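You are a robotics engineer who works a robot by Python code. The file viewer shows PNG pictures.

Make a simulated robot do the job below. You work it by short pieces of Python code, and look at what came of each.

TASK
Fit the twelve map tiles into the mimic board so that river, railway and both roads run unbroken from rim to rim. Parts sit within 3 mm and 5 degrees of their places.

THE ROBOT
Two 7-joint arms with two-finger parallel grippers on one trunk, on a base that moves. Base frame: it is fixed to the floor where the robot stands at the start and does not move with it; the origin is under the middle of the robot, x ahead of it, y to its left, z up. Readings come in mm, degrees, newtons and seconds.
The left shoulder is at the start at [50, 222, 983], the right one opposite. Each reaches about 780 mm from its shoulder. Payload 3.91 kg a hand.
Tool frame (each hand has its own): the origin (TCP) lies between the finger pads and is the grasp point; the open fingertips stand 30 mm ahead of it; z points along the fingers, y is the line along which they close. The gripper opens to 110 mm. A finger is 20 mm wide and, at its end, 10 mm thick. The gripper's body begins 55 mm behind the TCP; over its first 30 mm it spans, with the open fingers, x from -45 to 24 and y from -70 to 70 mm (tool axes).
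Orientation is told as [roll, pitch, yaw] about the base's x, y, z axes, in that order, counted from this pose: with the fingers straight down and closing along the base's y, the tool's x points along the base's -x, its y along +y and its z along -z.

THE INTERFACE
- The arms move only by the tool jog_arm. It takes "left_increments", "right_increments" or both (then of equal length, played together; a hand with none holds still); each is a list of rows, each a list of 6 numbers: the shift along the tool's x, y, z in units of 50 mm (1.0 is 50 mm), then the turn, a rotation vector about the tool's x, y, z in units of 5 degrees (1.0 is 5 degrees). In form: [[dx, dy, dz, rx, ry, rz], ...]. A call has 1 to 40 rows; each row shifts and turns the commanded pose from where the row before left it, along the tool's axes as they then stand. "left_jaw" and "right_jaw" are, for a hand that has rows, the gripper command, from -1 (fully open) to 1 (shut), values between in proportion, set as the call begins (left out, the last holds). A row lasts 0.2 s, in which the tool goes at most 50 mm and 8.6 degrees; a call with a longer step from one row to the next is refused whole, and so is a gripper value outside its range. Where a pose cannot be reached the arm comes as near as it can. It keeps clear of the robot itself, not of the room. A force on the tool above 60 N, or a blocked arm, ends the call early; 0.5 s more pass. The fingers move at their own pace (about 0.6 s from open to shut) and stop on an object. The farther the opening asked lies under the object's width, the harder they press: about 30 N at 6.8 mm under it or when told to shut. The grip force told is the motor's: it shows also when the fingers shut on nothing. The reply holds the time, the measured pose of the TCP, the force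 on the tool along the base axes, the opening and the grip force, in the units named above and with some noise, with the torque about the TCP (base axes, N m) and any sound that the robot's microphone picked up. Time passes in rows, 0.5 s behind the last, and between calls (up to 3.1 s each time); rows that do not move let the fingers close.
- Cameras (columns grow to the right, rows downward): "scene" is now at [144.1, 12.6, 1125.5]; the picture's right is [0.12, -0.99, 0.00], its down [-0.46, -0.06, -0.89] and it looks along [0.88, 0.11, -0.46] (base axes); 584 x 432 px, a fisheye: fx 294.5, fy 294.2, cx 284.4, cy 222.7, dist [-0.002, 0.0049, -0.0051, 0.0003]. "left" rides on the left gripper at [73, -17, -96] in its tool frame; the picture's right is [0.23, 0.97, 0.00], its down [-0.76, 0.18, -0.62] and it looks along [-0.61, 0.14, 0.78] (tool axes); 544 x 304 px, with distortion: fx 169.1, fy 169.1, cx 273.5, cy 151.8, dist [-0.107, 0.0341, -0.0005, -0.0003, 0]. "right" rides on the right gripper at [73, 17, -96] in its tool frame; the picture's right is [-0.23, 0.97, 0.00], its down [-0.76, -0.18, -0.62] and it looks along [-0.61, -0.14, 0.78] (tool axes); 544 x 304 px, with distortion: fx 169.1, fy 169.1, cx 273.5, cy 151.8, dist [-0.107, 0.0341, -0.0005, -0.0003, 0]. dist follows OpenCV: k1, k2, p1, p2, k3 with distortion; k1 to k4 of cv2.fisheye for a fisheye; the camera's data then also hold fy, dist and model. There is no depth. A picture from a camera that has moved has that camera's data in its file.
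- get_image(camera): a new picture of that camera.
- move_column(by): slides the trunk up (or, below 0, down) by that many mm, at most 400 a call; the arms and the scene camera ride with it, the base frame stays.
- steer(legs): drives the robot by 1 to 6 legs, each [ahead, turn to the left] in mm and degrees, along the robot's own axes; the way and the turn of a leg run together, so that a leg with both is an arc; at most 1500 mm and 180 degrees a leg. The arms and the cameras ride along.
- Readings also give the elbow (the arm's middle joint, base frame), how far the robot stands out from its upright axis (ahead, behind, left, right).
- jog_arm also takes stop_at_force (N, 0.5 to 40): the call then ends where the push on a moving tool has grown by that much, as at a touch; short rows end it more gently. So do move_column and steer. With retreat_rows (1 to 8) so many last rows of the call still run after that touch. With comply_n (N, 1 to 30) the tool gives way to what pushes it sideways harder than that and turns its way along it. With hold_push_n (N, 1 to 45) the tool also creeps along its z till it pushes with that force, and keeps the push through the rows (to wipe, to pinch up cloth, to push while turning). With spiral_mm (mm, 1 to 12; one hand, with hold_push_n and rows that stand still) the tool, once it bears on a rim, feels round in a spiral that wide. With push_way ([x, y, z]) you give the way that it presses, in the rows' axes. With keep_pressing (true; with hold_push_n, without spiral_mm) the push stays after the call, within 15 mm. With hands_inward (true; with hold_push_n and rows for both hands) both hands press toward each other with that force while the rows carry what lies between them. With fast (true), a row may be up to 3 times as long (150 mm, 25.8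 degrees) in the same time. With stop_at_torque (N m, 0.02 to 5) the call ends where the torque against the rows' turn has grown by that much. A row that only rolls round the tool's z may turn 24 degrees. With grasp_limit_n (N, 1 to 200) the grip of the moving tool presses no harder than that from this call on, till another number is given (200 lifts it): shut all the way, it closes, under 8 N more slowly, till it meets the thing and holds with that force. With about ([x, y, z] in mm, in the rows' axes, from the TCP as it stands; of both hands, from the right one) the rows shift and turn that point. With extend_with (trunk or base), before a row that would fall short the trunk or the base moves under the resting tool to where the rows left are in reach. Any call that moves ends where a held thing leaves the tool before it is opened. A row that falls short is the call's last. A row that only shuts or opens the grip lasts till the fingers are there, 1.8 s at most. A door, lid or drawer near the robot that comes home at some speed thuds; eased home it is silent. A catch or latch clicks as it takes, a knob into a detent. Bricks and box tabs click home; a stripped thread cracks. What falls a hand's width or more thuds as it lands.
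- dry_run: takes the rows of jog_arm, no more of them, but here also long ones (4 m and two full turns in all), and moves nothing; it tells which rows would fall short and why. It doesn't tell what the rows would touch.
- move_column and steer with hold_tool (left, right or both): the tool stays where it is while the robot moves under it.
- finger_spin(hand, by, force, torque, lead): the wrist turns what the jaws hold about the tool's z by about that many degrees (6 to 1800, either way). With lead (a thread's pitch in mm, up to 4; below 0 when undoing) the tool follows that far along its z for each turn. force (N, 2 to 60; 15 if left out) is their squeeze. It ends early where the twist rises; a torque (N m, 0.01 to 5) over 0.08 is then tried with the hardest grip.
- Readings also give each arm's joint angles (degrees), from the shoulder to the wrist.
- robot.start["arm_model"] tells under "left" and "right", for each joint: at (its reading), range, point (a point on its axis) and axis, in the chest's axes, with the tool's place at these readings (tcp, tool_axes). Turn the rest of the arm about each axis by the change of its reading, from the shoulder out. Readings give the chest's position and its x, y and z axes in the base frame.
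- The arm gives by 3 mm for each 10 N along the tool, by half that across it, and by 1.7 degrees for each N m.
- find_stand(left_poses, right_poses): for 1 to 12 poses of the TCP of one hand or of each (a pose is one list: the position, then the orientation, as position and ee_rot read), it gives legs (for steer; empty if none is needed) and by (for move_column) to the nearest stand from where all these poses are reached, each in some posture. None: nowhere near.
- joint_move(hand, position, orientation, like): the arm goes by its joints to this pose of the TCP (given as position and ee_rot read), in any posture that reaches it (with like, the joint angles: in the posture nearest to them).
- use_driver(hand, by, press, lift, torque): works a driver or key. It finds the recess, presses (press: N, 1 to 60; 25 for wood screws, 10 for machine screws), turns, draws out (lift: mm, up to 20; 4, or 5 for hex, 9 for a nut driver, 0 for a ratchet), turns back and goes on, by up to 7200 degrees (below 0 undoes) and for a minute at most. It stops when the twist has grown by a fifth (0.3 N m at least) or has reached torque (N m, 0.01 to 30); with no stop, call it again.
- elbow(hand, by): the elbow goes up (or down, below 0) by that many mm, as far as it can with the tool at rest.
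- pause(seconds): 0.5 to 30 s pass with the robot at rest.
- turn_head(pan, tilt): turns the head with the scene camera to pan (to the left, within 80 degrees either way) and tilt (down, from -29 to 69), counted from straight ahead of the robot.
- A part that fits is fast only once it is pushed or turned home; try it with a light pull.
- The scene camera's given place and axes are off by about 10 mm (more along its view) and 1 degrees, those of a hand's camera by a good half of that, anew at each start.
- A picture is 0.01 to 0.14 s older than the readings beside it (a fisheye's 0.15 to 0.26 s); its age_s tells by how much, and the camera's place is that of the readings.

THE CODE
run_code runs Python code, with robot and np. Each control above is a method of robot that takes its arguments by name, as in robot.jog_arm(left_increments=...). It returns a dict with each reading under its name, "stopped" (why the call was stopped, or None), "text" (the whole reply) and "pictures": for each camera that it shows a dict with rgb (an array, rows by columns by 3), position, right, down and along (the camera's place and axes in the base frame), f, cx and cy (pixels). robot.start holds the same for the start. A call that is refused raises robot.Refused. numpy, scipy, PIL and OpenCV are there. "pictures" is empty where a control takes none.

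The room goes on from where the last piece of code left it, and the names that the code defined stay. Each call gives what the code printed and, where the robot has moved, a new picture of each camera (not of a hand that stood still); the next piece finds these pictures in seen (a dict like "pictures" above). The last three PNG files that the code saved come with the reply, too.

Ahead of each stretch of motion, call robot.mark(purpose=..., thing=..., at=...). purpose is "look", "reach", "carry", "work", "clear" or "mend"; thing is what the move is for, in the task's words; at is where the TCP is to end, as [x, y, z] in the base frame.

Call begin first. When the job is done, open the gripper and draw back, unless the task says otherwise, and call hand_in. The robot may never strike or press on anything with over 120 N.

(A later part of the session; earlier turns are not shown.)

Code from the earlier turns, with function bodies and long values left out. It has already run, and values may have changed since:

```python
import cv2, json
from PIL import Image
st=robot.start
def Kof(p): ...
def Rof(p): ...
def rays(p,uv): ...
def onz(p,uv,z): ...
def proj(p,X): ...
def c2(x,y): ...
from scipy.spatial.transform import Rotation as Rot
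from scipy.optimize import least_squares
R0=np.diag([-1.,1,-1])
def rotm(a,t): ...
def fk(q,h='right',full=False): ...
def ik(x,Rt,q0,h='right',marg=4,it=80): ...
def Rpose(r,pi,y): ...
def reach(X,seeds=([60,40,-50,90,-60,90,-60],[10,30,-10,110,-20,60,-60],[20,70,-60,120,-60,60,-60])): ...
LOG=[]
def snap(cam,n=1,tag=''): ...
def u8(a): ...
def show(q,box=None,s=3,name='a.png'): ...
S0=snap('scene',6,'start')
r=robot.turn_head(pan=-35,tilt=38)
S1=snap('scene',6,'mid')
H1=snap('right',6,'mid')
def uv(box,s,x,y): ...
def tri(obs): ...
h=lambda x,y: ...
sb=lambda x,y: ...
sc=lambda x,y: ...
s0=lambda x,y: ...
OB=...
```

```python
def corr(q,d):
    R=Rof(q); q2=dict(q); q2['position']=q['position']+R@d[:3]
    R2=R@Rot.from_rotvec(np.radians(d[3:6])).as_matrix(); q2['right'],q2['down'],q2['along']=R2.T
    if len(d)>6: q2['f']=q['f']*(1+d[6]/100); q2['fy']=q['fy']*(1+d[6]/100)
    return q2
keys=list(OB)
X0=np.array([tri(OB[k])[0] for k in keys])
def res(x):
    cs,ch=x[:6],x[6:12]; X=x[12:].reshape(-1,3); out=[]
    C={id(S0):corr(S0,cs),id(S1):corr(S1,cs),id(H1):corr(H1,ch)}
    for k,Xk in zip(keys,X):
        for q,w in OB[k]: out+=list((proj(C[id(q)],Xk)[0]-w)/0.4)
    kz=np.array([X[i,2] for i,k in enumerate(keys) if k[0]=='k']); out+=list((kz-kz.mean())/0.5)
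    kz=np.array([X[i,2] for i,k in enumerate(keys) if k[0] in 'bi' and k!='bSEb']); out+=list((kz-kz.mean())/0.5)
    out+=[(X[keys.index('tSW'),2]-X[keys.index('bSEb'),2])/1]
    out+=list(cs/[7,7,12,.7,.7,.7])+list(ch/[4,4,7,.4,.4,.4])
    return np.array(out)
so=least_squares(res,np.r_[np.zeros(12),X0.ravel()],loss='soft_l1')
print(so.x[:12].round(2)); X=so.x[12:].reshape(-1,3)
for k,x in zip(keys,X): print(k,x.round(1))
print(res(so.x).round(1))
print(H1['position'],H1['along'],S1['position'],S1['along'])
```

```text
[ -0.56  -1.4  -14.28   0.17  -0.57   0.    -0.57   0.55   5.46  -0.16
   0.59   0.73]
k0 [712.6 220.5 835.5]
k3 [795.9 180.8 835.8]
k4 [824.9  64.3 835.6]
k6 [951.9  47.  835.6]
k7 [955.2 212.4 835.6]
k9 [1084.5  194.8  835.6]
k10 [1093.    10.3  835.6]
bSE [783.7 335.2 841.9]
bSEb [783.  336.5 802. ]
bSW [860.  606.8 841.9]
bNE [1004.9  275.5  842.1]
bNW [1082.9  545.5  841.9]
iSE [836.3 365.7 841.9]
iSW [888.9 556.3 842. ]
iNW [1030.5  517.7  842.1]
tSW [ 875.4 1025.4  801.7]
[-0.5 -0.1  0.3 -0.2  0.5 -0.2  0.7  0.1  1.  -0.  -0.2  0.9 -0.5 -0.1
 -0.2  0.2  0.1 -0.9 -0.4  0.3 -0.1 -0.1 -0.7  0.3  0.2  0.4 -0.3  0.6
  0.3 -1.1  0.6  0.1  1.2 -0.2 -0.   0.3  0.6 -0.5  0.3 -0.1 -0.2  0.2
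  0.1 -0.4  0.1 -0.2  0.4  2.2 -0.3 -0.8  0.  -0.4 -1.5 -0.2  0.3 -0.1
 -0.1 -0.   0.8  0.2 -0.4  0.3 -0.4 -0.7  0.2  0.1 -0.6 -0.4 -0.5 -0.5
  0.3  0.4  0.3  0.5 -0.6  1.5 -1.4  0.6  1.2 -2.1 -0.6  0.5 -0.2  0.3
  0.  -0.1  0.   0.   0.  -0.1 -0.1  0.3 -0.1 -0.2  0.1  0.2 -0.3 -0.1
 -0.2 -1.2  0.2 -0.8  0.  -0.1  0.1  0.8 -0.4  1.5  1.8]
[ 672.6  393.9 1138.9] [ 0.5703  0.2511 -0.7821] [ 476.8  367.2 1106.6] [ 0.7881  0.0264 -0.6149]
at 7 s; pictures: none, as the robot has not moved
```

```python
cs,ch=so.x[:6],so.x[6:12]
S0c,S1c,H1c=corr(S0,cs),corr(S1,cs),corr(H1,ch)
kn=[(754,316),(975,347),(1160,330),(851,261),(1040,250),(1215,220),(1077,187),(860,175),(1233,174),(912,128),(1129,131),(1255,137)]
KN=onz(S0c,[s0(*a) for a in kn],835.6)
C=onz(S0c,[s0(1195,538),s0(66,238),s0(1350,153),s0(500,62)],802)
v=C[1]-C[0]; v/=np.linalg.norm(v); u=np.array([v[1],-v[0],0]); TA=np.degrees(np.arctan2(u[1],u[0])); print(TA,C.round())
tf=lambda X:np.c_[(np.atleast_2d(X)-C[0])@u,(np.atleast_2d(X)-C[0])@v]
print(tf(C).round())
print(np.c_[np.arange(12),KN[:,:2],tf(KN)].round())
P={k:x for k,x in zip(keys,X)}
SK=np.array([[P['iNW']+(P['iSE']-P['iSW'])*(c+.5)/4+(P['iSW']-P['iNW'])*(r+.5)/3 for c in range(4)] for r in range(3)])
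print(tf(SK.reshape(-1,3)).round()); print('robot',tf(np.array([345,340,0])))
PLAN={2:(0,0),3:(0,1),7:(0,2),8:(0,3),10:(1,0),1:(1,1),4:(1,2),5:(1,3),11:(2,0),0:(2,1),9:(2,2),6:(2,3)}
for t in (11,10,8):
  r=robot.find_stand(right_poses=[[*KN[t,:2],860,0,0,-16],[*SK[PLAN[t]][:2],880,0,0,-16]]); print(t,r['legs'],r['by'])
  if r['legs']:
    x=np.array([345.,340,0]);hh=37
    for a,b in r['legs']:
        x+=a*np.array([np.cos(np.radians(hh)),np.sin(np.radians(hh)),0]); hh+=b
    print(tf(x).round(),hh-TA)
for idx in ([0,1,2,3,4,7],[5,6,8,9,10,11],[4,5,6,7,8,9,10,11],list(range(10))):
  r=robot.find_stand(right_poses=[[*KN[t,:2],860,0,0,-16] for t in idx]+[[*SK[0,0][:2],880,0,0,-16],[*SK[2,3][:2],880,0,0,-16]]); print(idx,r['legs'],r['by'])
  if r['legs']:
    x=np.array([345.,340,0]);hh=37
    for a,b in r['legs']:
        x+=a*np.array([np.cos(np.radians(hh)),np.sin(np.radians(hh)),0]); hh+=b
    print(tf(x).round(),hh-TA)
```

```text
-15.483941898081584 [[ 576.  -30.  802.]
 [ 866. 1018.  802.]
 [1175. -197.  802.]
 [1462.  815.  802.]]
[[ 0.000e+00  0.000e+00]
 [-0.000e+00  1.088e+03]
 [ 6.220e+02 -1.000e+00]
 [ 6.280e+02  1.051e+03]]
[[ 0.000e+00  7.120e+02  2.200e+02  6.500e+01  2.780e+02]
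 [ 1.000e+00  6.900e+02  8.800e+01  7.800e+01  1.450e+02]
 [ 2.000e+00  7.220e+02 -1.200e+01  1.360e+02  5.700e+01]
 [ 3.000e+00  7.960e+02  1.810e+02  1.550e+02  2.630e+02]
 [ 4.000e+00  8.270e+02  6.400e+01  2.170e+02  1.580e+02]
 [ 5.000e+00  8.960e+02 -5.200e+01  3.150e+02  6.500e+01]
 [ 6.000e+00  9.490e+02  4.700e+01  3.390e+02  1.740e+02]
 [ 7.000e+00  9.570e+02  2.120e+02  3.020e+02  3.350e+02]
 [ 8.000e+00  9.970e+02 -7.200e+01  4.160e+02  7.300e+01]
 [ 9.000e+00  1.079e+03  1.940e+02  4.250e+02  3.510e+02]
 [ 1.000e+01  1.094e+03  1.000e+01  4.890e+02  1.780e+02]
 [ 1.100e+01  1.097e+03 -9.800e+01  5.200e+02  7.400e+01]]
[[267. 625.]
 [267. 575.]
 [268. 526.]
 [268. 477.]
 [218. 625.]
 [219. 575.]
 [219. 526.]
 [219. 476.]
 [170. 624.]
 [170. 575.]
 [170. 526.]
 [170. 476.]]
robot [[-321.36620893  295.38102826]]
11 [[0.0, -45.0], [106.1, 0.0], [0.0, 45.0]] 0.0
[[-216.  309.]] 52.48394189808158
10 [[0.0, -18.4], [237.2, 0.0], [0.0, 18.4]] -100.0
[[-125.  428.]] 52.48394189808158
8 [[0.0, -45.0], [106.1, 0.0], [0.0, 45.0]] 0.0
[[-216.  309.]] 52.48394189808158
[0, 1, 2, 3, 4, 7] [[0.0, 45.0], [212.1, 0.0], [0.0, -45.0]] 0.0
[[-349.  506.]] 52.48394189808158
[5, 6, 8, 9, 10, 11] [[0.0, -18.4], [237.2, 0.0], [0.0, 18.4]] -100.0
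[[-125.  428.]] 52.48394189808158
[4, 5, 6, 7, 8, 9, 10, 11] [[0.0, -18.4], [237.2, 0.0], [0.0, 18.4]] -100.0
[[-125.  428.]] 52.48394189808158
[0, 1, 2, 3, 4, 5, 6, 7, 8, 9] [[225.0, 0.0], [0.0, 15.0]] -100.0
[[-184.  474.]] 67.48394189808158
at 7 s; pictures: scene
```

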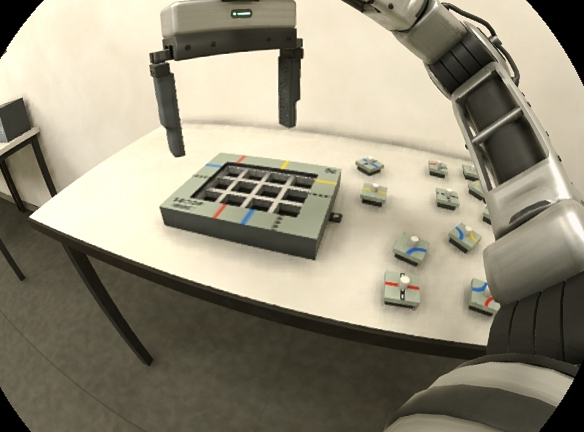

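```python
def chestX(X,ax,hd,zc):
    return rotm([0,0,1],-np.radians(hd))@(np.array(X)-[ax[0],ax[1],zc])
def ev(X,ax,hd,zc):
    q=reach(chestX(X,ax,hd,zc),seeds=([40,50,-50,90,-60,70,-60],[10,30,-10,110,-20,60,-60]))
    return '   .   ' if q is None else '%3d/%3d'%(q[3],q[5])
def tb(uu,vv): return C[0]+u*uu+v*vv
for name,ax,hd in (('A',[346,339.5],37),('B',tb(-190,345),TA+38)):
  for zc in (1150,1190,1230):
    print(name,zc)
    for t in range(12):
        print('  ',t,PLAN[t],ev([*KN[t,:2],853],ax,hd,zc),ev([*KN[t,:2],915],ax,hd,zc),ev([*SK[PLAN[t]][:2],915],ax,hd,zc),ev([*SK[PLAN[t]][:2],872],ax,hd,zc))
```

```text
A 1150
   0 (2, 1)    .       .     80/ 96  78/ 91
   1 (1, 1)    .       .     69/ 94  67/ 89
   2 (0, 0) 124/ 22 128/ 38  33/ 89  28/ 84
   3 (0, 1) 127/ 61 130/ 69  55/ 92  52/ 87
   4 (1, 2) 114/ 45 117/ 55  82/ 96  80/ 90
   5 (1, 3)  84/ 50  87/ 59  92/ 96  90/ 90
   6 (2, 3)  82/ 64  86/ 73 102/ 97 100/ 91
   7 (0, 2)  87/ 80  90/ 89  69/ 94  67/ 89
   8 (0, 3)  45/ 73  50/ 80  80/ 95  78/ 89
   9 (2, 2)  35/ 83  41/ 91  92/ 97  90/ 92
   10 (1, 0)    .       .     53/ 92  50/ 87
   11 (2, 0)    .       .     66/ 94  63/ 89
A 1190
   0 (2, 1) 138/ 64    .     78/ 91  75/ 86
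   1 (1, 1) 137/ 30    .     67/ 90  64/ 84
   2 (0, 0) 121/ 13 126/ 27  28/ 85  16/ 80
   3 (0, 1) 123/ 58 128/ 64  52/ 88  48/ 83
   4 (1, 2) 111/ 40 116/ 48  80/ 91  77/ 85
   5 (1, 3)  80/ 45  85/ 53  90/ 91  87/ 85
   6 (2, 3)  79/ 60  84/ 67 100/ 91  97/ 86
   7 (0, 2)  84/ 75  89/ 84  67/ 89  63/ 84
   8 (0, 3)  39/ 70  47/ 75  78/ 90  75/ 84
   9 (2, 2)  27/ 78  38/ 86  90/ 92  87/ 87
   10 (1, 0)    .       .     50/ 88  46/ 82
   11 (2, 0)    .       .     64/ 89  60/ 84
A 1230
   0 (2, 1) 133/ 61    .     75/ 86  71/ 81
   1 (1, 1) 132/ 30    .     64/ 85  59/ 80
   2 (0, 0) 116/ 10 123/ 18  18/ 80    .   
   3 (0, 1) 118/ 55 125/ 60  48/ 83  41/ 78
   4 (1, 2) 106/ 36 113/ 42  77/ 86  72/ 80
   5 (1, 3)  75/ 41  82/ 47  87/ 85  83/ 80
   6 (2, 3)  74/ 56  81/ 62  97/ 86  93/ 81
   7 (0, 2)  79/ 70  86/ 78  64/ 84  59/ 79
   8 (0, 3)  29/ 68  43/ 71  75/ 84  70/ 79
   9 (2, 2)    .     32/ 81  87/ 87  83/ 81
   10 (1, 0)    .       .     46/ 83  39/ 77
   11 (2, 0)    .       .     60/ 85  55/ 79
B 1150
   0 (2, 1)    .       .     96/ 99  94/ 95
   1 (1, 1)    .       .     89/ 98  87/ 93
   2 (0, 0)    .       .     66/ 94  64/ 89
   3 (0, 1)    .       .     81/ 96  79/ 92
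   4 (1, 2) 135/ 49 139/ 57 101/ 99  99/ 95
   5 (1, 3) 109/ 46 112/ 56 111/100 109/ 95
   6 (2, 3) 109/ 65 113/ 74 118/102 116/ 97
   7 (0, 2) 112/ 85 115/ 94  92/ 98  91/ 93
   8 (0, 3)  84/ 65  87/ 74 102/ 99 100/ 94
   9 (2, 2)  79/ 86  82/ 95 108/101 106/ 96
   10 (1, 0)  65/ 82  68/ 91  76/ 96  74/ 91
   11 (2, 0)  43/ 82  48/ 90  83/ 97  81/ 92
B 1190
   0 (2, 1)    .       .     94/ 95  91/ 90
   1 (1, 1)    .       .     88/ 93  84/ 89
   2 (0, 0) 136/ 23    .     64/ 90  61/ 85
   3 (0, 1)    .       .     79/ 92  76/ 87
   4 (1, 2) 131/ 46 137/ 51  99/ 95  96/ 90
   5 (1, 3) 105/ 41 110/ 49 109/ 96 106/ 90
   6 (2, 3) 106/ 61 111/ 68 116/ 97 113/ 92
   7 (0, 2) 108/ 80 113/ 88  91/ 93  88/ 88
   8 (0, 3)  80/ 60  85/ 68 101/ 94  98/ 89
   9 (2, 2)  75/ 81  80/ 89 106/ 96 103/ 92
   10 (1, 0)  61/ 77  67/ 85  74/ 91  70/ 87
   11 (2, 0)  36/ 77  45/ 85  81/ 93  78/ 88
B 1230
   0 (2, 1)    .       .     92/ 90  87/ 85
   1 (1, 1)    .       .     85/ 89  80/ 84
   2 (0, 0) 130/ 23 139/ 23  61/ 85  55/ 80
   3 (0, 1) 135/ 69    .     76/ 87  71/ 82
   4 (1, 2) 126/ 44 133/ 48  96/ 90  92/ 85
   5 (1, 3) 101/ 38 107/ 44 106/ 91 102/ 85
   6 (2, 3) 101/ 57 108/ 63 113/ 93 109/ 87
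   7 (0, 2) 104/ 75 110/ 83  88/ 89  84/ 83
   8 (0, 3)  75/ 57  82/ 63  98/ 89  94/ 84
   9 (2, 2)  70/ 76  77/ 84 103/ 92  99/ 87
   10 (1, 0)  55/ 72  63/ 80  71/ 87  66/ 82
   11 (2, 0)  25/ 72  40/ 79  78/ 88  74/ 83
at 7 s; pictures: none, as the robot has not moved
```

```python
robot.mark(purpose='reach',thing='map tiles',at=[741,425,1042])
r=robot.move_column(by=240,hold_tool='right')
print(r['text'])
S2=snap('scene',8,'high'); H2=snap('right',6,'high')
show(S2,None,2.5)
```

```text
time_s: 10.8
left_position: [554.7, 864.3, 1276.1]
left_ee_rot: [0.0, 0.0, 37.0]
left_ft_force: [1.3, 0.5, -0.3]
left_ft_torque: [0.01, 0.03, 0.01]
left_gripper_width: 110.1
left_grasp_force: 0.0
left_joint angles: [119.9, 43.4, -90.9, 71.1, -74.8, 115.4, -148.9]
left_elbow: [300.2, 816.1, 1337.1]
right_position: [738.5, 425.1, 1041.1]
right_ee_rot: [0.0, 0.0, 36.9]
right_ft_force: [0.1, 0.7, -0.2]
right_ft_torque: [-0.02, 0.0, -0.02]
right_gripper_width: 110.1
right_grasp_force: 0.1
right_joint angles: [93.3, 49.7, -91.9, 121.6, -87.9, 89.4, -108.1]
right_elbow: [813.7, 144.5, 1232.8]
trunk travel left (down, up): [-465.0, 17.0]
robot x, y, heading: [343.3, 340.1, 37.0]
stands out: [528.0, 293.0, 472.0, 496.0]
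chest position: [345.0, 341.6, 1221.7]
chest axes: [[0.8001, 0.5999, 0.0001], [-0.5999, 0.8001, 0.0], [-0.0001, 0.0, 1.0]]
head pan, tilt: [-35.0, 37.9]
at 11 s; pictures: scene, left, a.png
```

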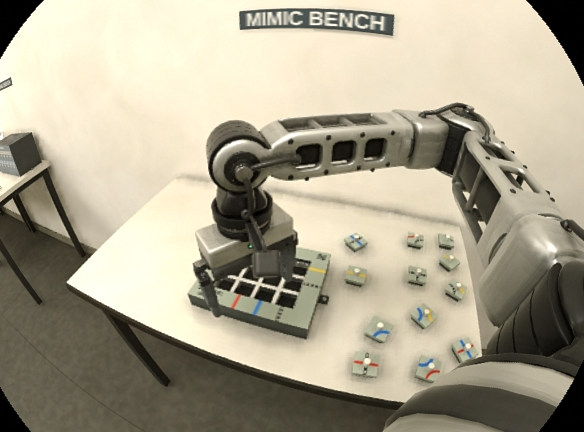

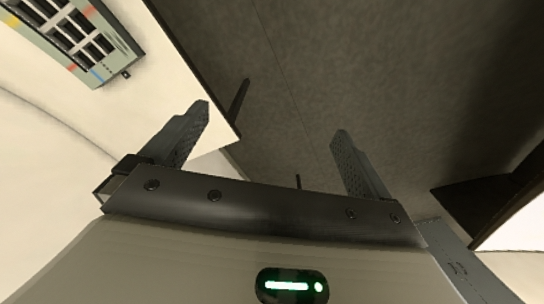

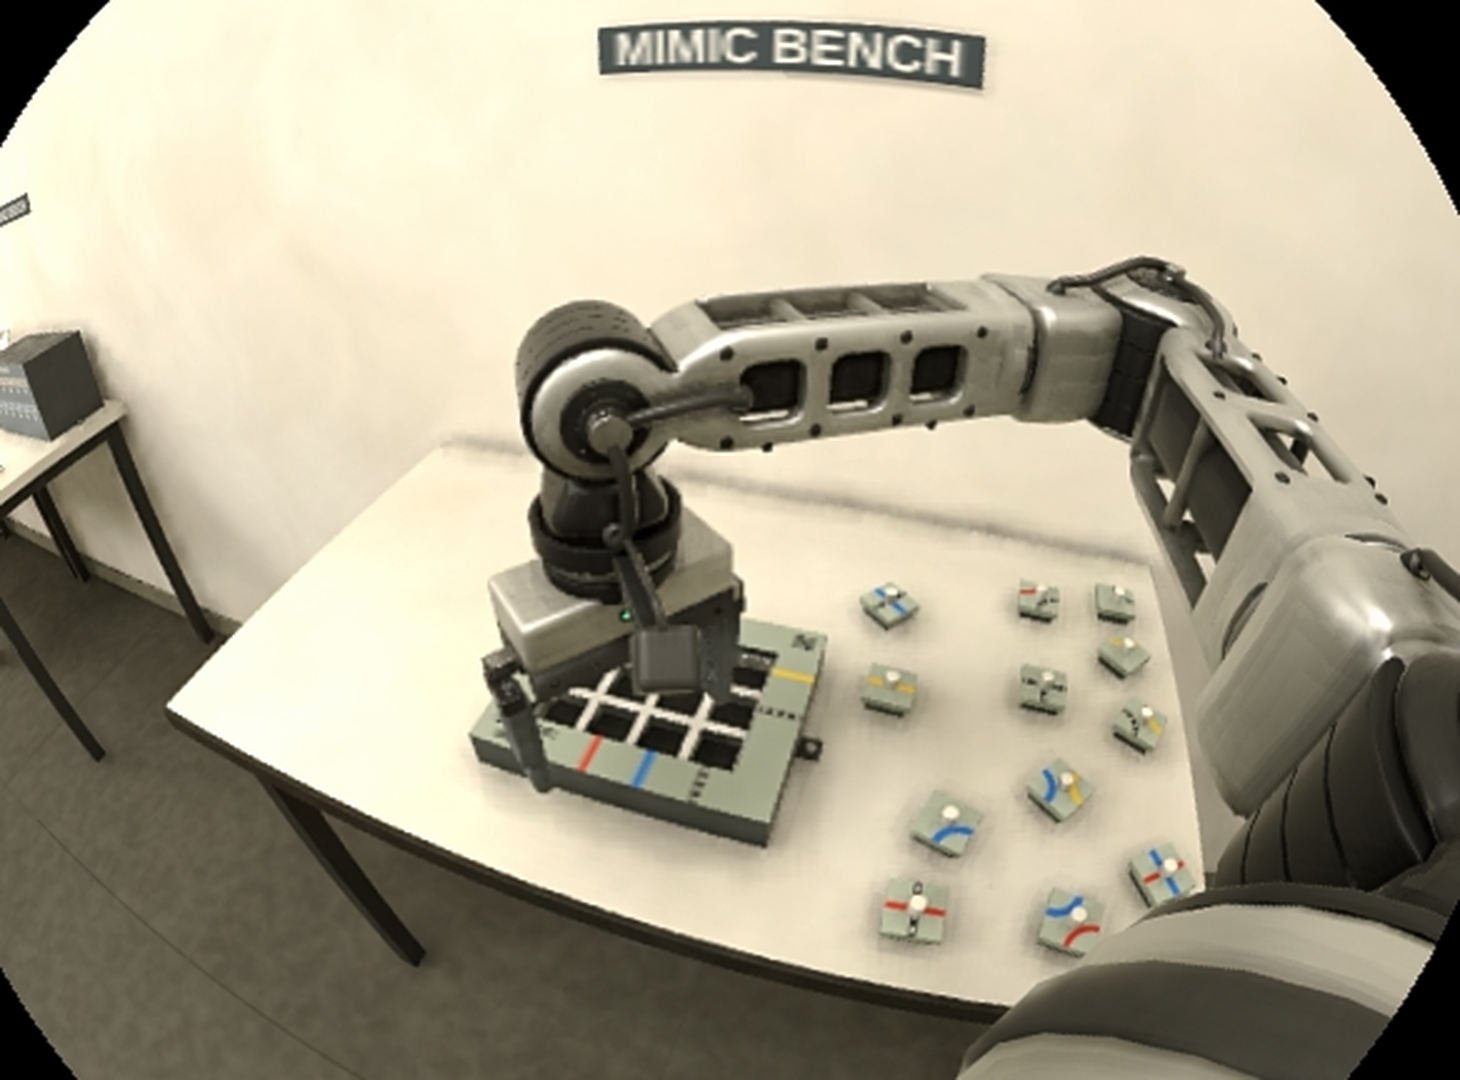

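```python
def topview(q,cen,z,w,hh,s,ang=None):
    ang=TA if ang is None else ang
    a=np.radians(ang); U=np.array([np.cos(a),np.sin(a),0]); V=np.array([-np.sin(a),np.cos(a),0])
    jj,ii=np.meshgrid(np.arange(int(w*s)),np.arange(int(hh*s)))
    Pw=np.array([cen[0],cen[1],z])+((hh*s/2-ii-.5)/s)[...,None]*U+((w*s/2-jj-.5)/s)[...,None]*V
    m=proj(q,Pw.reshape(-1,3)).reshape(*ii.shape,2).astype(np.float32)
    return u8(cv2.remap(np.float32(q['rgb']),m[...,0],m[...,1],cv2.INTER_CUBIC))
S2c=corr(S2,cs)
Image.fromarray(topview(S2c,tb(300,200),821,420,560,2.2)).save('a.png')
show(S2,(400,222,480,310),12,'b.png')
```

```text
at 11 s; pictures: a.png, b.png
```

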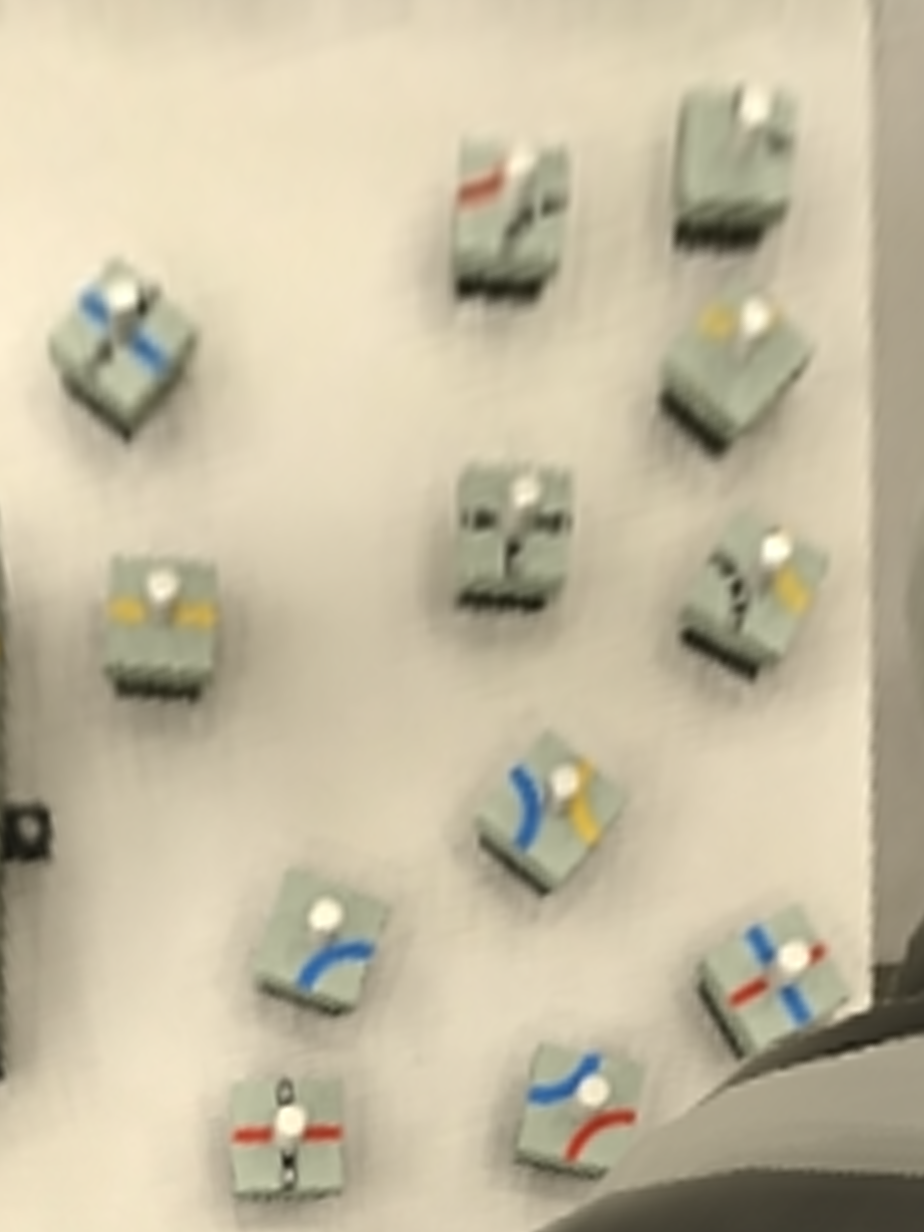

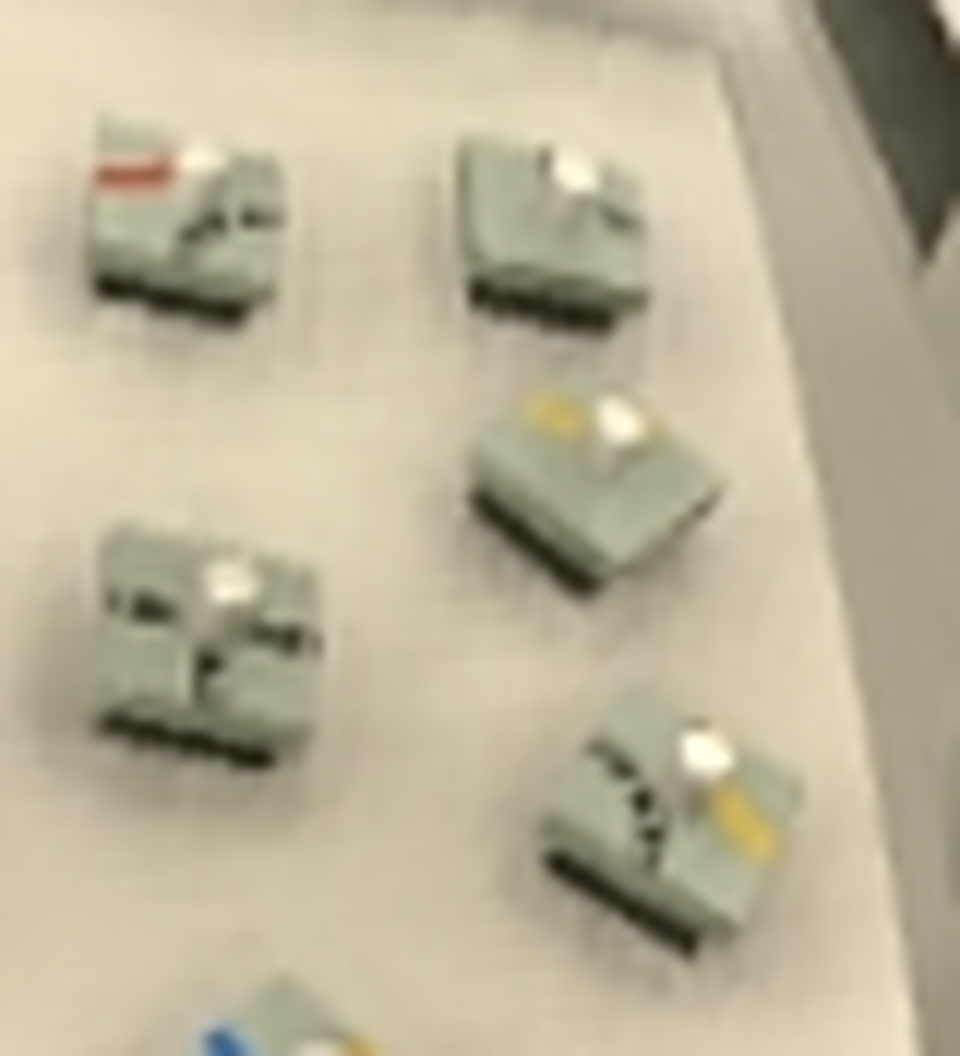

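```python
# edges N,E,S,W at snapped yaw; th = present yaw against the board
TILES={0:('krkr',1),1:('brrb',-13),2:('brbr',27),3:('.bb.',-20),4:('yybb',-42),5:('yykk',-32),6:('.kkk',0),7:('.y.y',-2),8:('y..y',-42),9:('bkbk',45),10:('rkkr',-4),11:('kk..',-3)}
RN='r.y.';RS='.rbk';RW='bk.';RE='yk.'
ccw=lambda e,k:e[k%4:]+e[:k%4]
sols=[]
def solve(i,g,used):
    if i==12: sols.append(dict(g)); return
    r_,c_=divmod(i,4)
    for t in TILES:
        if t in used: continue
        for e in {ccw(TILES[t][0],k) for k in range(4)}:
            if e[0]!=(RN[c_] if r_==0 else g[(r_-1,c_)][1][2]) or e[3]!=(RW[r_] if c_==0 else g[(r_,c_-1)][1][1]): continue
            if r_==2 and e[2]!=RS[c_]: continue
            if c_==3 and e[1]!=RE[r_]: continue
            g[(r_,c_)]=(t,e); solve(i+1,g,used|{t}); del g[(r_,c_)]
solve(0,{},set()); print(len(sols)); 
for s in sols: print(s)
ps=[robot.get_image(camera='right') for i in range(6)]
print(ps[0].keys())
for a in ps: q=a['pictures']['right']; print(q['position'],q['along'],q['right'],q['age_s'])
print(np.std([a['pictures']['right']['rgb'].astype(float) for a in ps],0).mean())
print(H1['position'],H2['position'])
```

```text
1
{(0, 0): (2, 'rbrb'), (0, 1): (3, '..bb'), (0, 2): (7, 'y.y.'), (0, 3): (8, '.yy.'), (1, 0): (10, 'rrkk'), (1, 1): (1, 'bbrr'), (1, 2): (4, 'yybb'), (1, 3): (5, 'ykky'), (2, 0): (11, 'kk..'), (2, 1): (0, 'rkrk'), (2, 2): (9, 'bkbk'), (2, 3): (6, 'k.kk')}
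dict_keys(['stopped', 'text', 'taken', 'pictures'])
[ 672.4  394.6 1136.9] [ 0.5693  0.2501 -0.7832] [-4.020e-01  9.156e-01  2.000e-04] 0.05
[ 672.4  394.6 1136.9] [ 0.5693  0.2501 -0.7832] [-4.020e-01  9.156e-01  2.000e-04] 0.05
[ 672.4  394.6 1136.9] [ 0.5693  0.2501 -0.7832] [-4.020e-01  9.156e-01  2.000e-04] 0.05
[ 672.4  394.6 1136.9] [ 0.5693  0.2501 -0.7832] [-4.020e-01  9.156e-01  2.000e-04] 0.05
[ 672.4  394.6 1136.9] [ 0.5693  0.2501 -0.7832] [-4.020e-01  9.156e-01  2.000e-04] 0.05
[ 672.4  394.6 1136.9] [ 0.5693  0.2501 -0.7832] [-4.020e-01  9.156e-01  2.000e-04] 0.05
3.9320805806771286
[ 672.6  393.9 1138.9] [ 672.4  394.6 1136.9]
at 11 s; pictures: none, as the robot has not moved
```

```python
SOL={t:(rc,e) for rc,(t,e) in sols[0].items()}
# nominal camera mount in the tool frame
pr=st['pictures']['right']
Rm=np.array([[-0.23,0.97,0],[-0.76,-0.18,-0.62],[-0.61,-0.14,0.78]]).T
for q in (pr,H1,H2):
    print((Rpose(0,0,0 if q is pr else 36.9).T@Rof(q)).T.round(4).tolist())
tm=np.array([73.,17,-96])
al=np.array([-73,-17,96.]); 
a_=np.radians(38.55); hx=np.array([-73,-17,0.]); hx/=np.linalg.norm(hx)
al=hx*np.sin(a_)+np.array([0,0,np.cos(a_)]); ri=np.array([hx[1],-hx[0],0]); dn=np.cross(al,ri)
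Rm=np.array([ri,dn,al]).T; print(Rm.T.round(4))
def toolpose(q):
    R=Rof(q)@Rm.T; return q['position']-R@tm,R
def eul(R): return Rot.from_matrix(R@R0.T).as_euler('xyz',degrees=True)
def now():
    return toolpose(robot.get_image(camera='right')['pictures']['right'])
x,R=now(); print(x,eul(R))
YAW=[eul(R)[2]]
def unwrap(y,ref): return ref+(y-ref+180)%360-180
def mkrows(x0,Ra,pts,yaw1,vmax=40,wmax=8.3,fr=(0.0,1.0),rad=25,tilt=(0,0),nmin=2):
    y0=unwrap(eul(Ra)[2],YAW[0]); e0=eul(Ra)
    P_=[np.array(x0,float)]+[np.array(a,float) for a in pts]
    path=[P_[0]]
    for i in range(1,len(P_)-1):
        a,b,c_=P_[i-1],P_[i],P_[i+1]; la,lc=np.linalg.norm(b-a),np.linalg.norm(c_-b)
        ra=min(rad,la*(0.9 if i==1 else .5)); rc=min(rad,lc*(0.9 if i==len(P_)-2 else .5))
        A=b+(a-b)/la*ra; Cc=b+(c_-b)/lc*rc
        for t in np.linspace(0,1,12): path.append((1-t)**2*A+2*t*(1-t)*b+t*t*Cc)
    path.append(P_[-1]); path=np.array(path)
    s=np.r_[0,np.cumsum(np.linalg.norm(np.diff(path,axis=0),axis=1))]; L=max(s[-1],1e-6)
    def prof(t,a=0.28):
        t=np.clip(t,0,1); vv=1/(1-a)
        return np.where(t<a,vv*t*t/(2*a),np.where(t>1-a,1-vv*(1-t)**2/(2*a),vv*(t-a/2)))
    for n in range(nmin,41):
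        t=np.arange(n+1)/n; f=prof(t); g=prof((t-fr[0])/(fr[1]-fr[0]),0.15)
        Xs=np.array([np.interp(f*L,s,path[:,k]) for k in range(3)]).T
        Ys=y0+(yaw1-y0)*g
        if np.linalg.norm(np.diff(Xs,axis=0),axis=1).max()<=vmax and np.abs(np.diff(Ys)).max()<=wmax: break
    Rs=[Rpose(e0[0]+(tilt[0]-e0[0])*a,e0[1]+(tilt[1]-e0[1])*a,y) for a,y in zip(f,Ys)]
    rows=[]
    for i in range(n):
        rows.append(list(Rs[i].T@(Xs[i+1]-Xs[i])/50)+list(np.degrees(Rot.from_matrix(Rs[i].T@Rs[i+1]).as_rotvec())/5))
    return [[float(a) for a in r_] for r_ in rows],Xs
jawof=lambda w:1-2*w/110
Ktop=onz(S2c,[uv((0,0),2.5,917,902)],835.6); print(Ktop,KN[0])
rows,Xs=mkrows(x,R,[[712.5,220.5,903]],TA)
print(len(rows)); print(robot.dry_run(right_increments=rows)['text'])
rows2,_=mkrows(x,R,[[712.5,220.5,903],[712.5,220.5,853]],TA)
print(robot.dry_run(right_increments=rows2)['text'])
```

```text
[[-0.2277, 0.9737, 0.0006], [-0.7612, -0.1777, -0.6238], [-0.6073, -0.1425, 0.7816]]
[[-0.228, 0.9737, -0.0007], [-0.7614, -0.1787, -0.6231], [-0.6068, -0.1416, 0.7821]]
[[-0.2283, 0.9736, -0.0002], [-0.7625, -0.1789, -0.6218], [-0.6054, -0.1418, 0.7832]]
[[-0.2268  0.9739  0.    ]
 [-0.7617 -0.1774 -0.6232]
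 [-0.607  -0.1413  0.7821]]
[ 740.86108721  424.67773405 1040.76254917] [3.53829417e-02 9.97703436e-02 3.68118710e+01]
[[711.3218353  223.24313435 835.6       ]] [712.30065585 219.8811501  835.6       ]
9
every row is in reach
every row is in reach
at 11 s; pictures: scene
```

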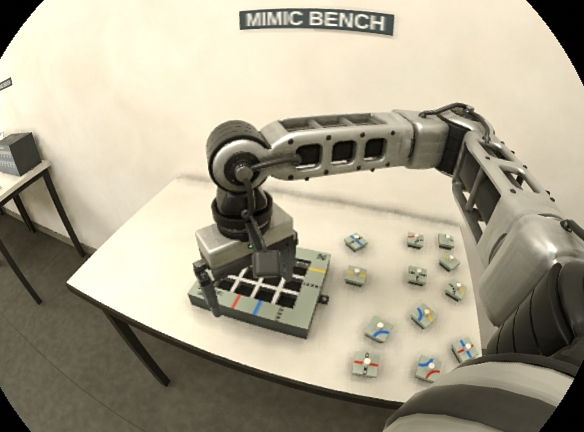

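```python
RD=[]
def go(pts,yaw,jaw=None,still=0,kw={},**k):
    x,R=now(); rows,Xs=mkrows(x,R,pts,yaw,**k)
    rows+= [[0.]*6]*still
    a=dict(kw)
    if jaw is not None: a['right_jaw']=jaw
    r=robot.jog_arm(right_increments=rows,**a); RD.append(r)
    x,R=now(); YAW[0]=unwrap(eul(R)[2],yaw)
    print('rows',len(rows),'stopped',r['stopped'],'| cam tcp',x.round(1),eul(R).round(2),'| read',r['right_position'],r['right_ee_rot'],'F',r['right_ft_force'],'T',r['right_ft_torque'],'w',r['right_gripper_width'],'g',r['right_grasp_force'])
    print('  q',r['right_joint angles'],'chest',r['chest position'],'t',r['time_s'],{k:v for k,v in r.items() if k not in st and k!='pictures'})
    return r
robot.mark(purpose='reach',thing='map tile with red road crossing railway',at=[712,221,853])
r=go([[712,221,903]],TA,jaw=jawof(40))
H3=snap('right',8,'hover0'); S3=snap('scene',4,'hover0')
show(H3,None,2.8)
```

```text
rows 9 stopped None | cam tcp [713.5 218.6 901.9] [  0.07  -0.16 -15.6 ] | read [712.4, 219.0, 903.6] [-0.1, -0.1, -15.6] F [0.7, -1.0, 0.3] T [-0.04, -0.04, -0.01] w 39.9 g 0.0
  q [70.1, 92.0, -107.2, 141.1, -120.2, 67.3, -72.3] chest [345.0, 341.5, 1221.6] t 12.9 {"right joints allow a turn about the tool's z of": [240.0, -100.0]}
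at 13 s; pictures: scene, right, a.png
```

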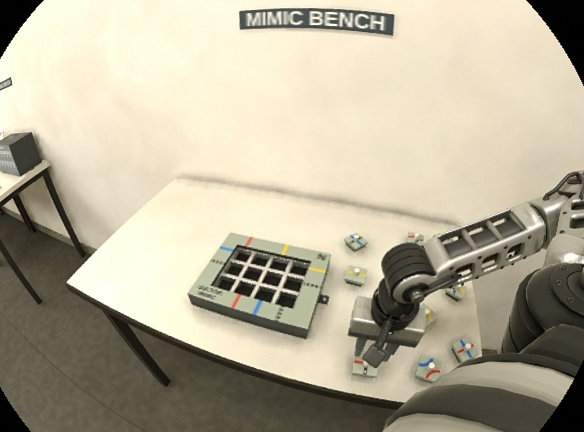

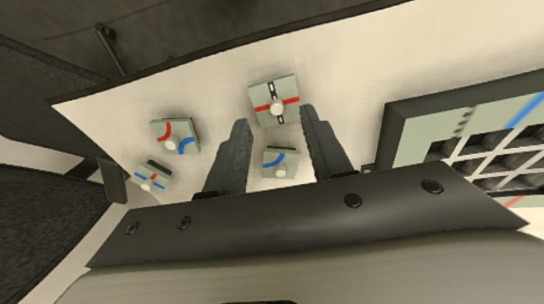

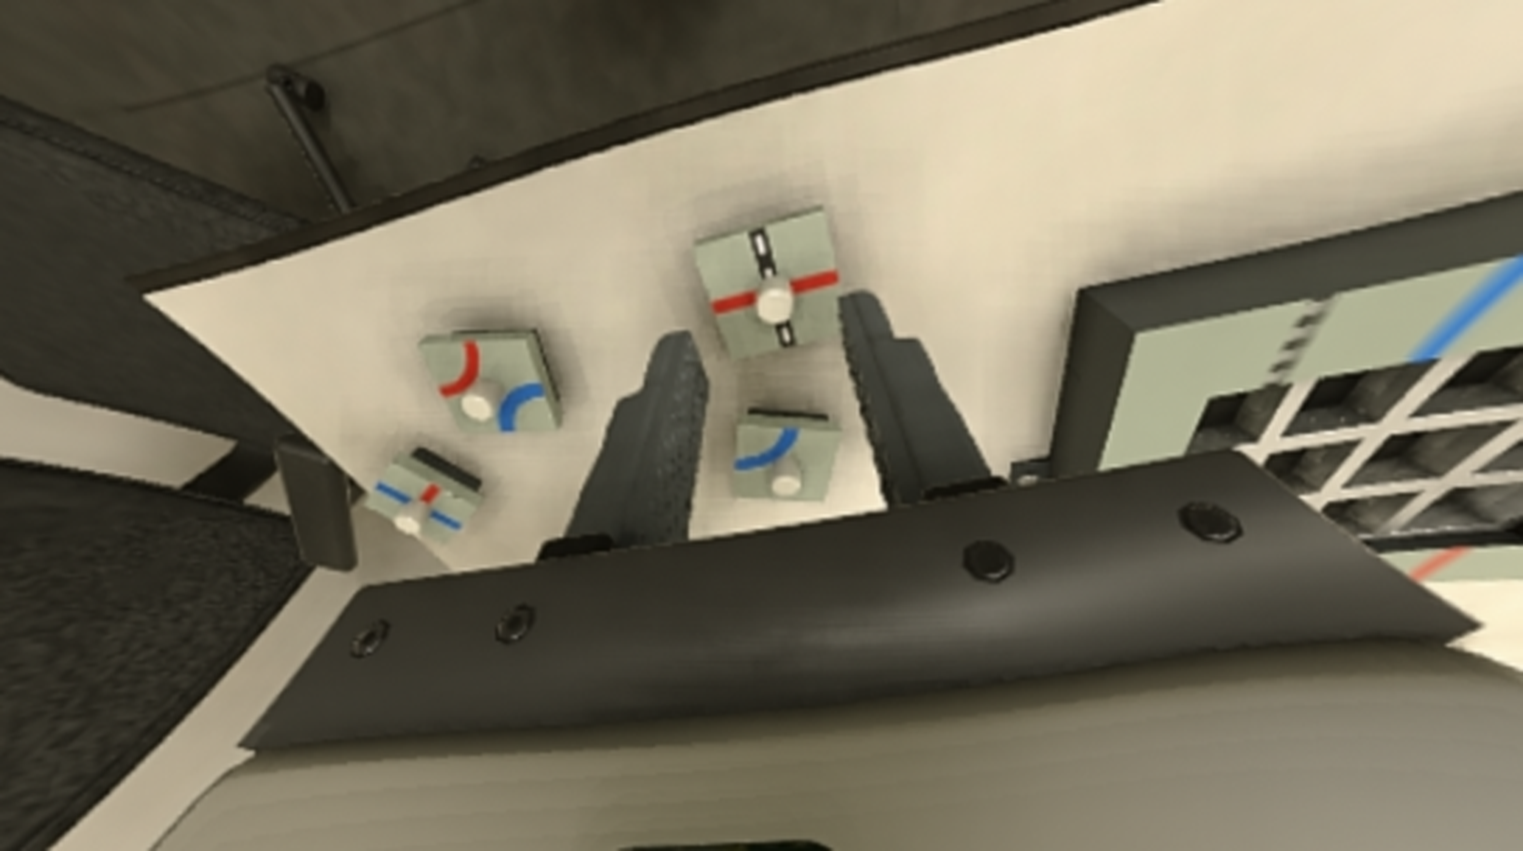

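```python
def overlay(q,qc,polys,box,s,name,pts=None):
    a=u8(q['rgb'])[box[1]:box[3],box[0]:box[2]]
    a=np.ascontiguousarray(np.array(Image.fromarray(a).resize((int(a.shape[1]*s),int(a.shape[0]*s)),Image.BICUBIC)))
    for Pl,col in polys:
        Pl=np.array(Pl,float); Q=np.concatenate([np.linspace(Pl[i],Pl[i+1],8) for i in range(len(Pl)-1)])
        w=(proj(qc,Q)-box[:2]+.5)*s-.5
        cv2.polylines(a,[np.int32(np.round(w*16))],False,col,1,cv2.LINE_AA,4)
    if pts is not None:
        for w in (np.array(pts)-box[:2]+.5)*s-.5: cv2.circle(a,tuple(np.int32(np.round(w*16))),24,(255,0,255),-1,cv2.LINE_AA,4)
    if name: Image.fromarray(a).save(name)
    return a
def fingers(q,w):
    x,R=toolpose(q); out=[]
    for sg in (1,-1):
        L=np.array([[10,w/2,-30],[10,w/2,30],[-10,w/2,30],[-10,w/2,-30],[-10,w/2,30],[-10,w/2+10,30],[10,w/2+10,30],[10,w/2,30],[10,w/2+10,30],[10,w/2+10,10]])*[1,sg,1]
        out.append((x+L@R.T,(255,255,0)))
    return out
def bright(q,g=0.6):
    q2=dict(q); q2['rgb']=255*(np.clip(q['rgb'],0,255)/255)**g; return q2
overlay(bright(H3),corr(H3,ch),fingers(H3,40),(195,60,365,205),8,'a.png')
overlay(bright(H2),corr(H2,ch),fingers(H2,110),(130,80,460,215),4.5,'b.png')
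show(S3,(335,280,435,385),10,'c.png')
```

```text
at 13 s; pictures: a.png, b.png, c.png
```

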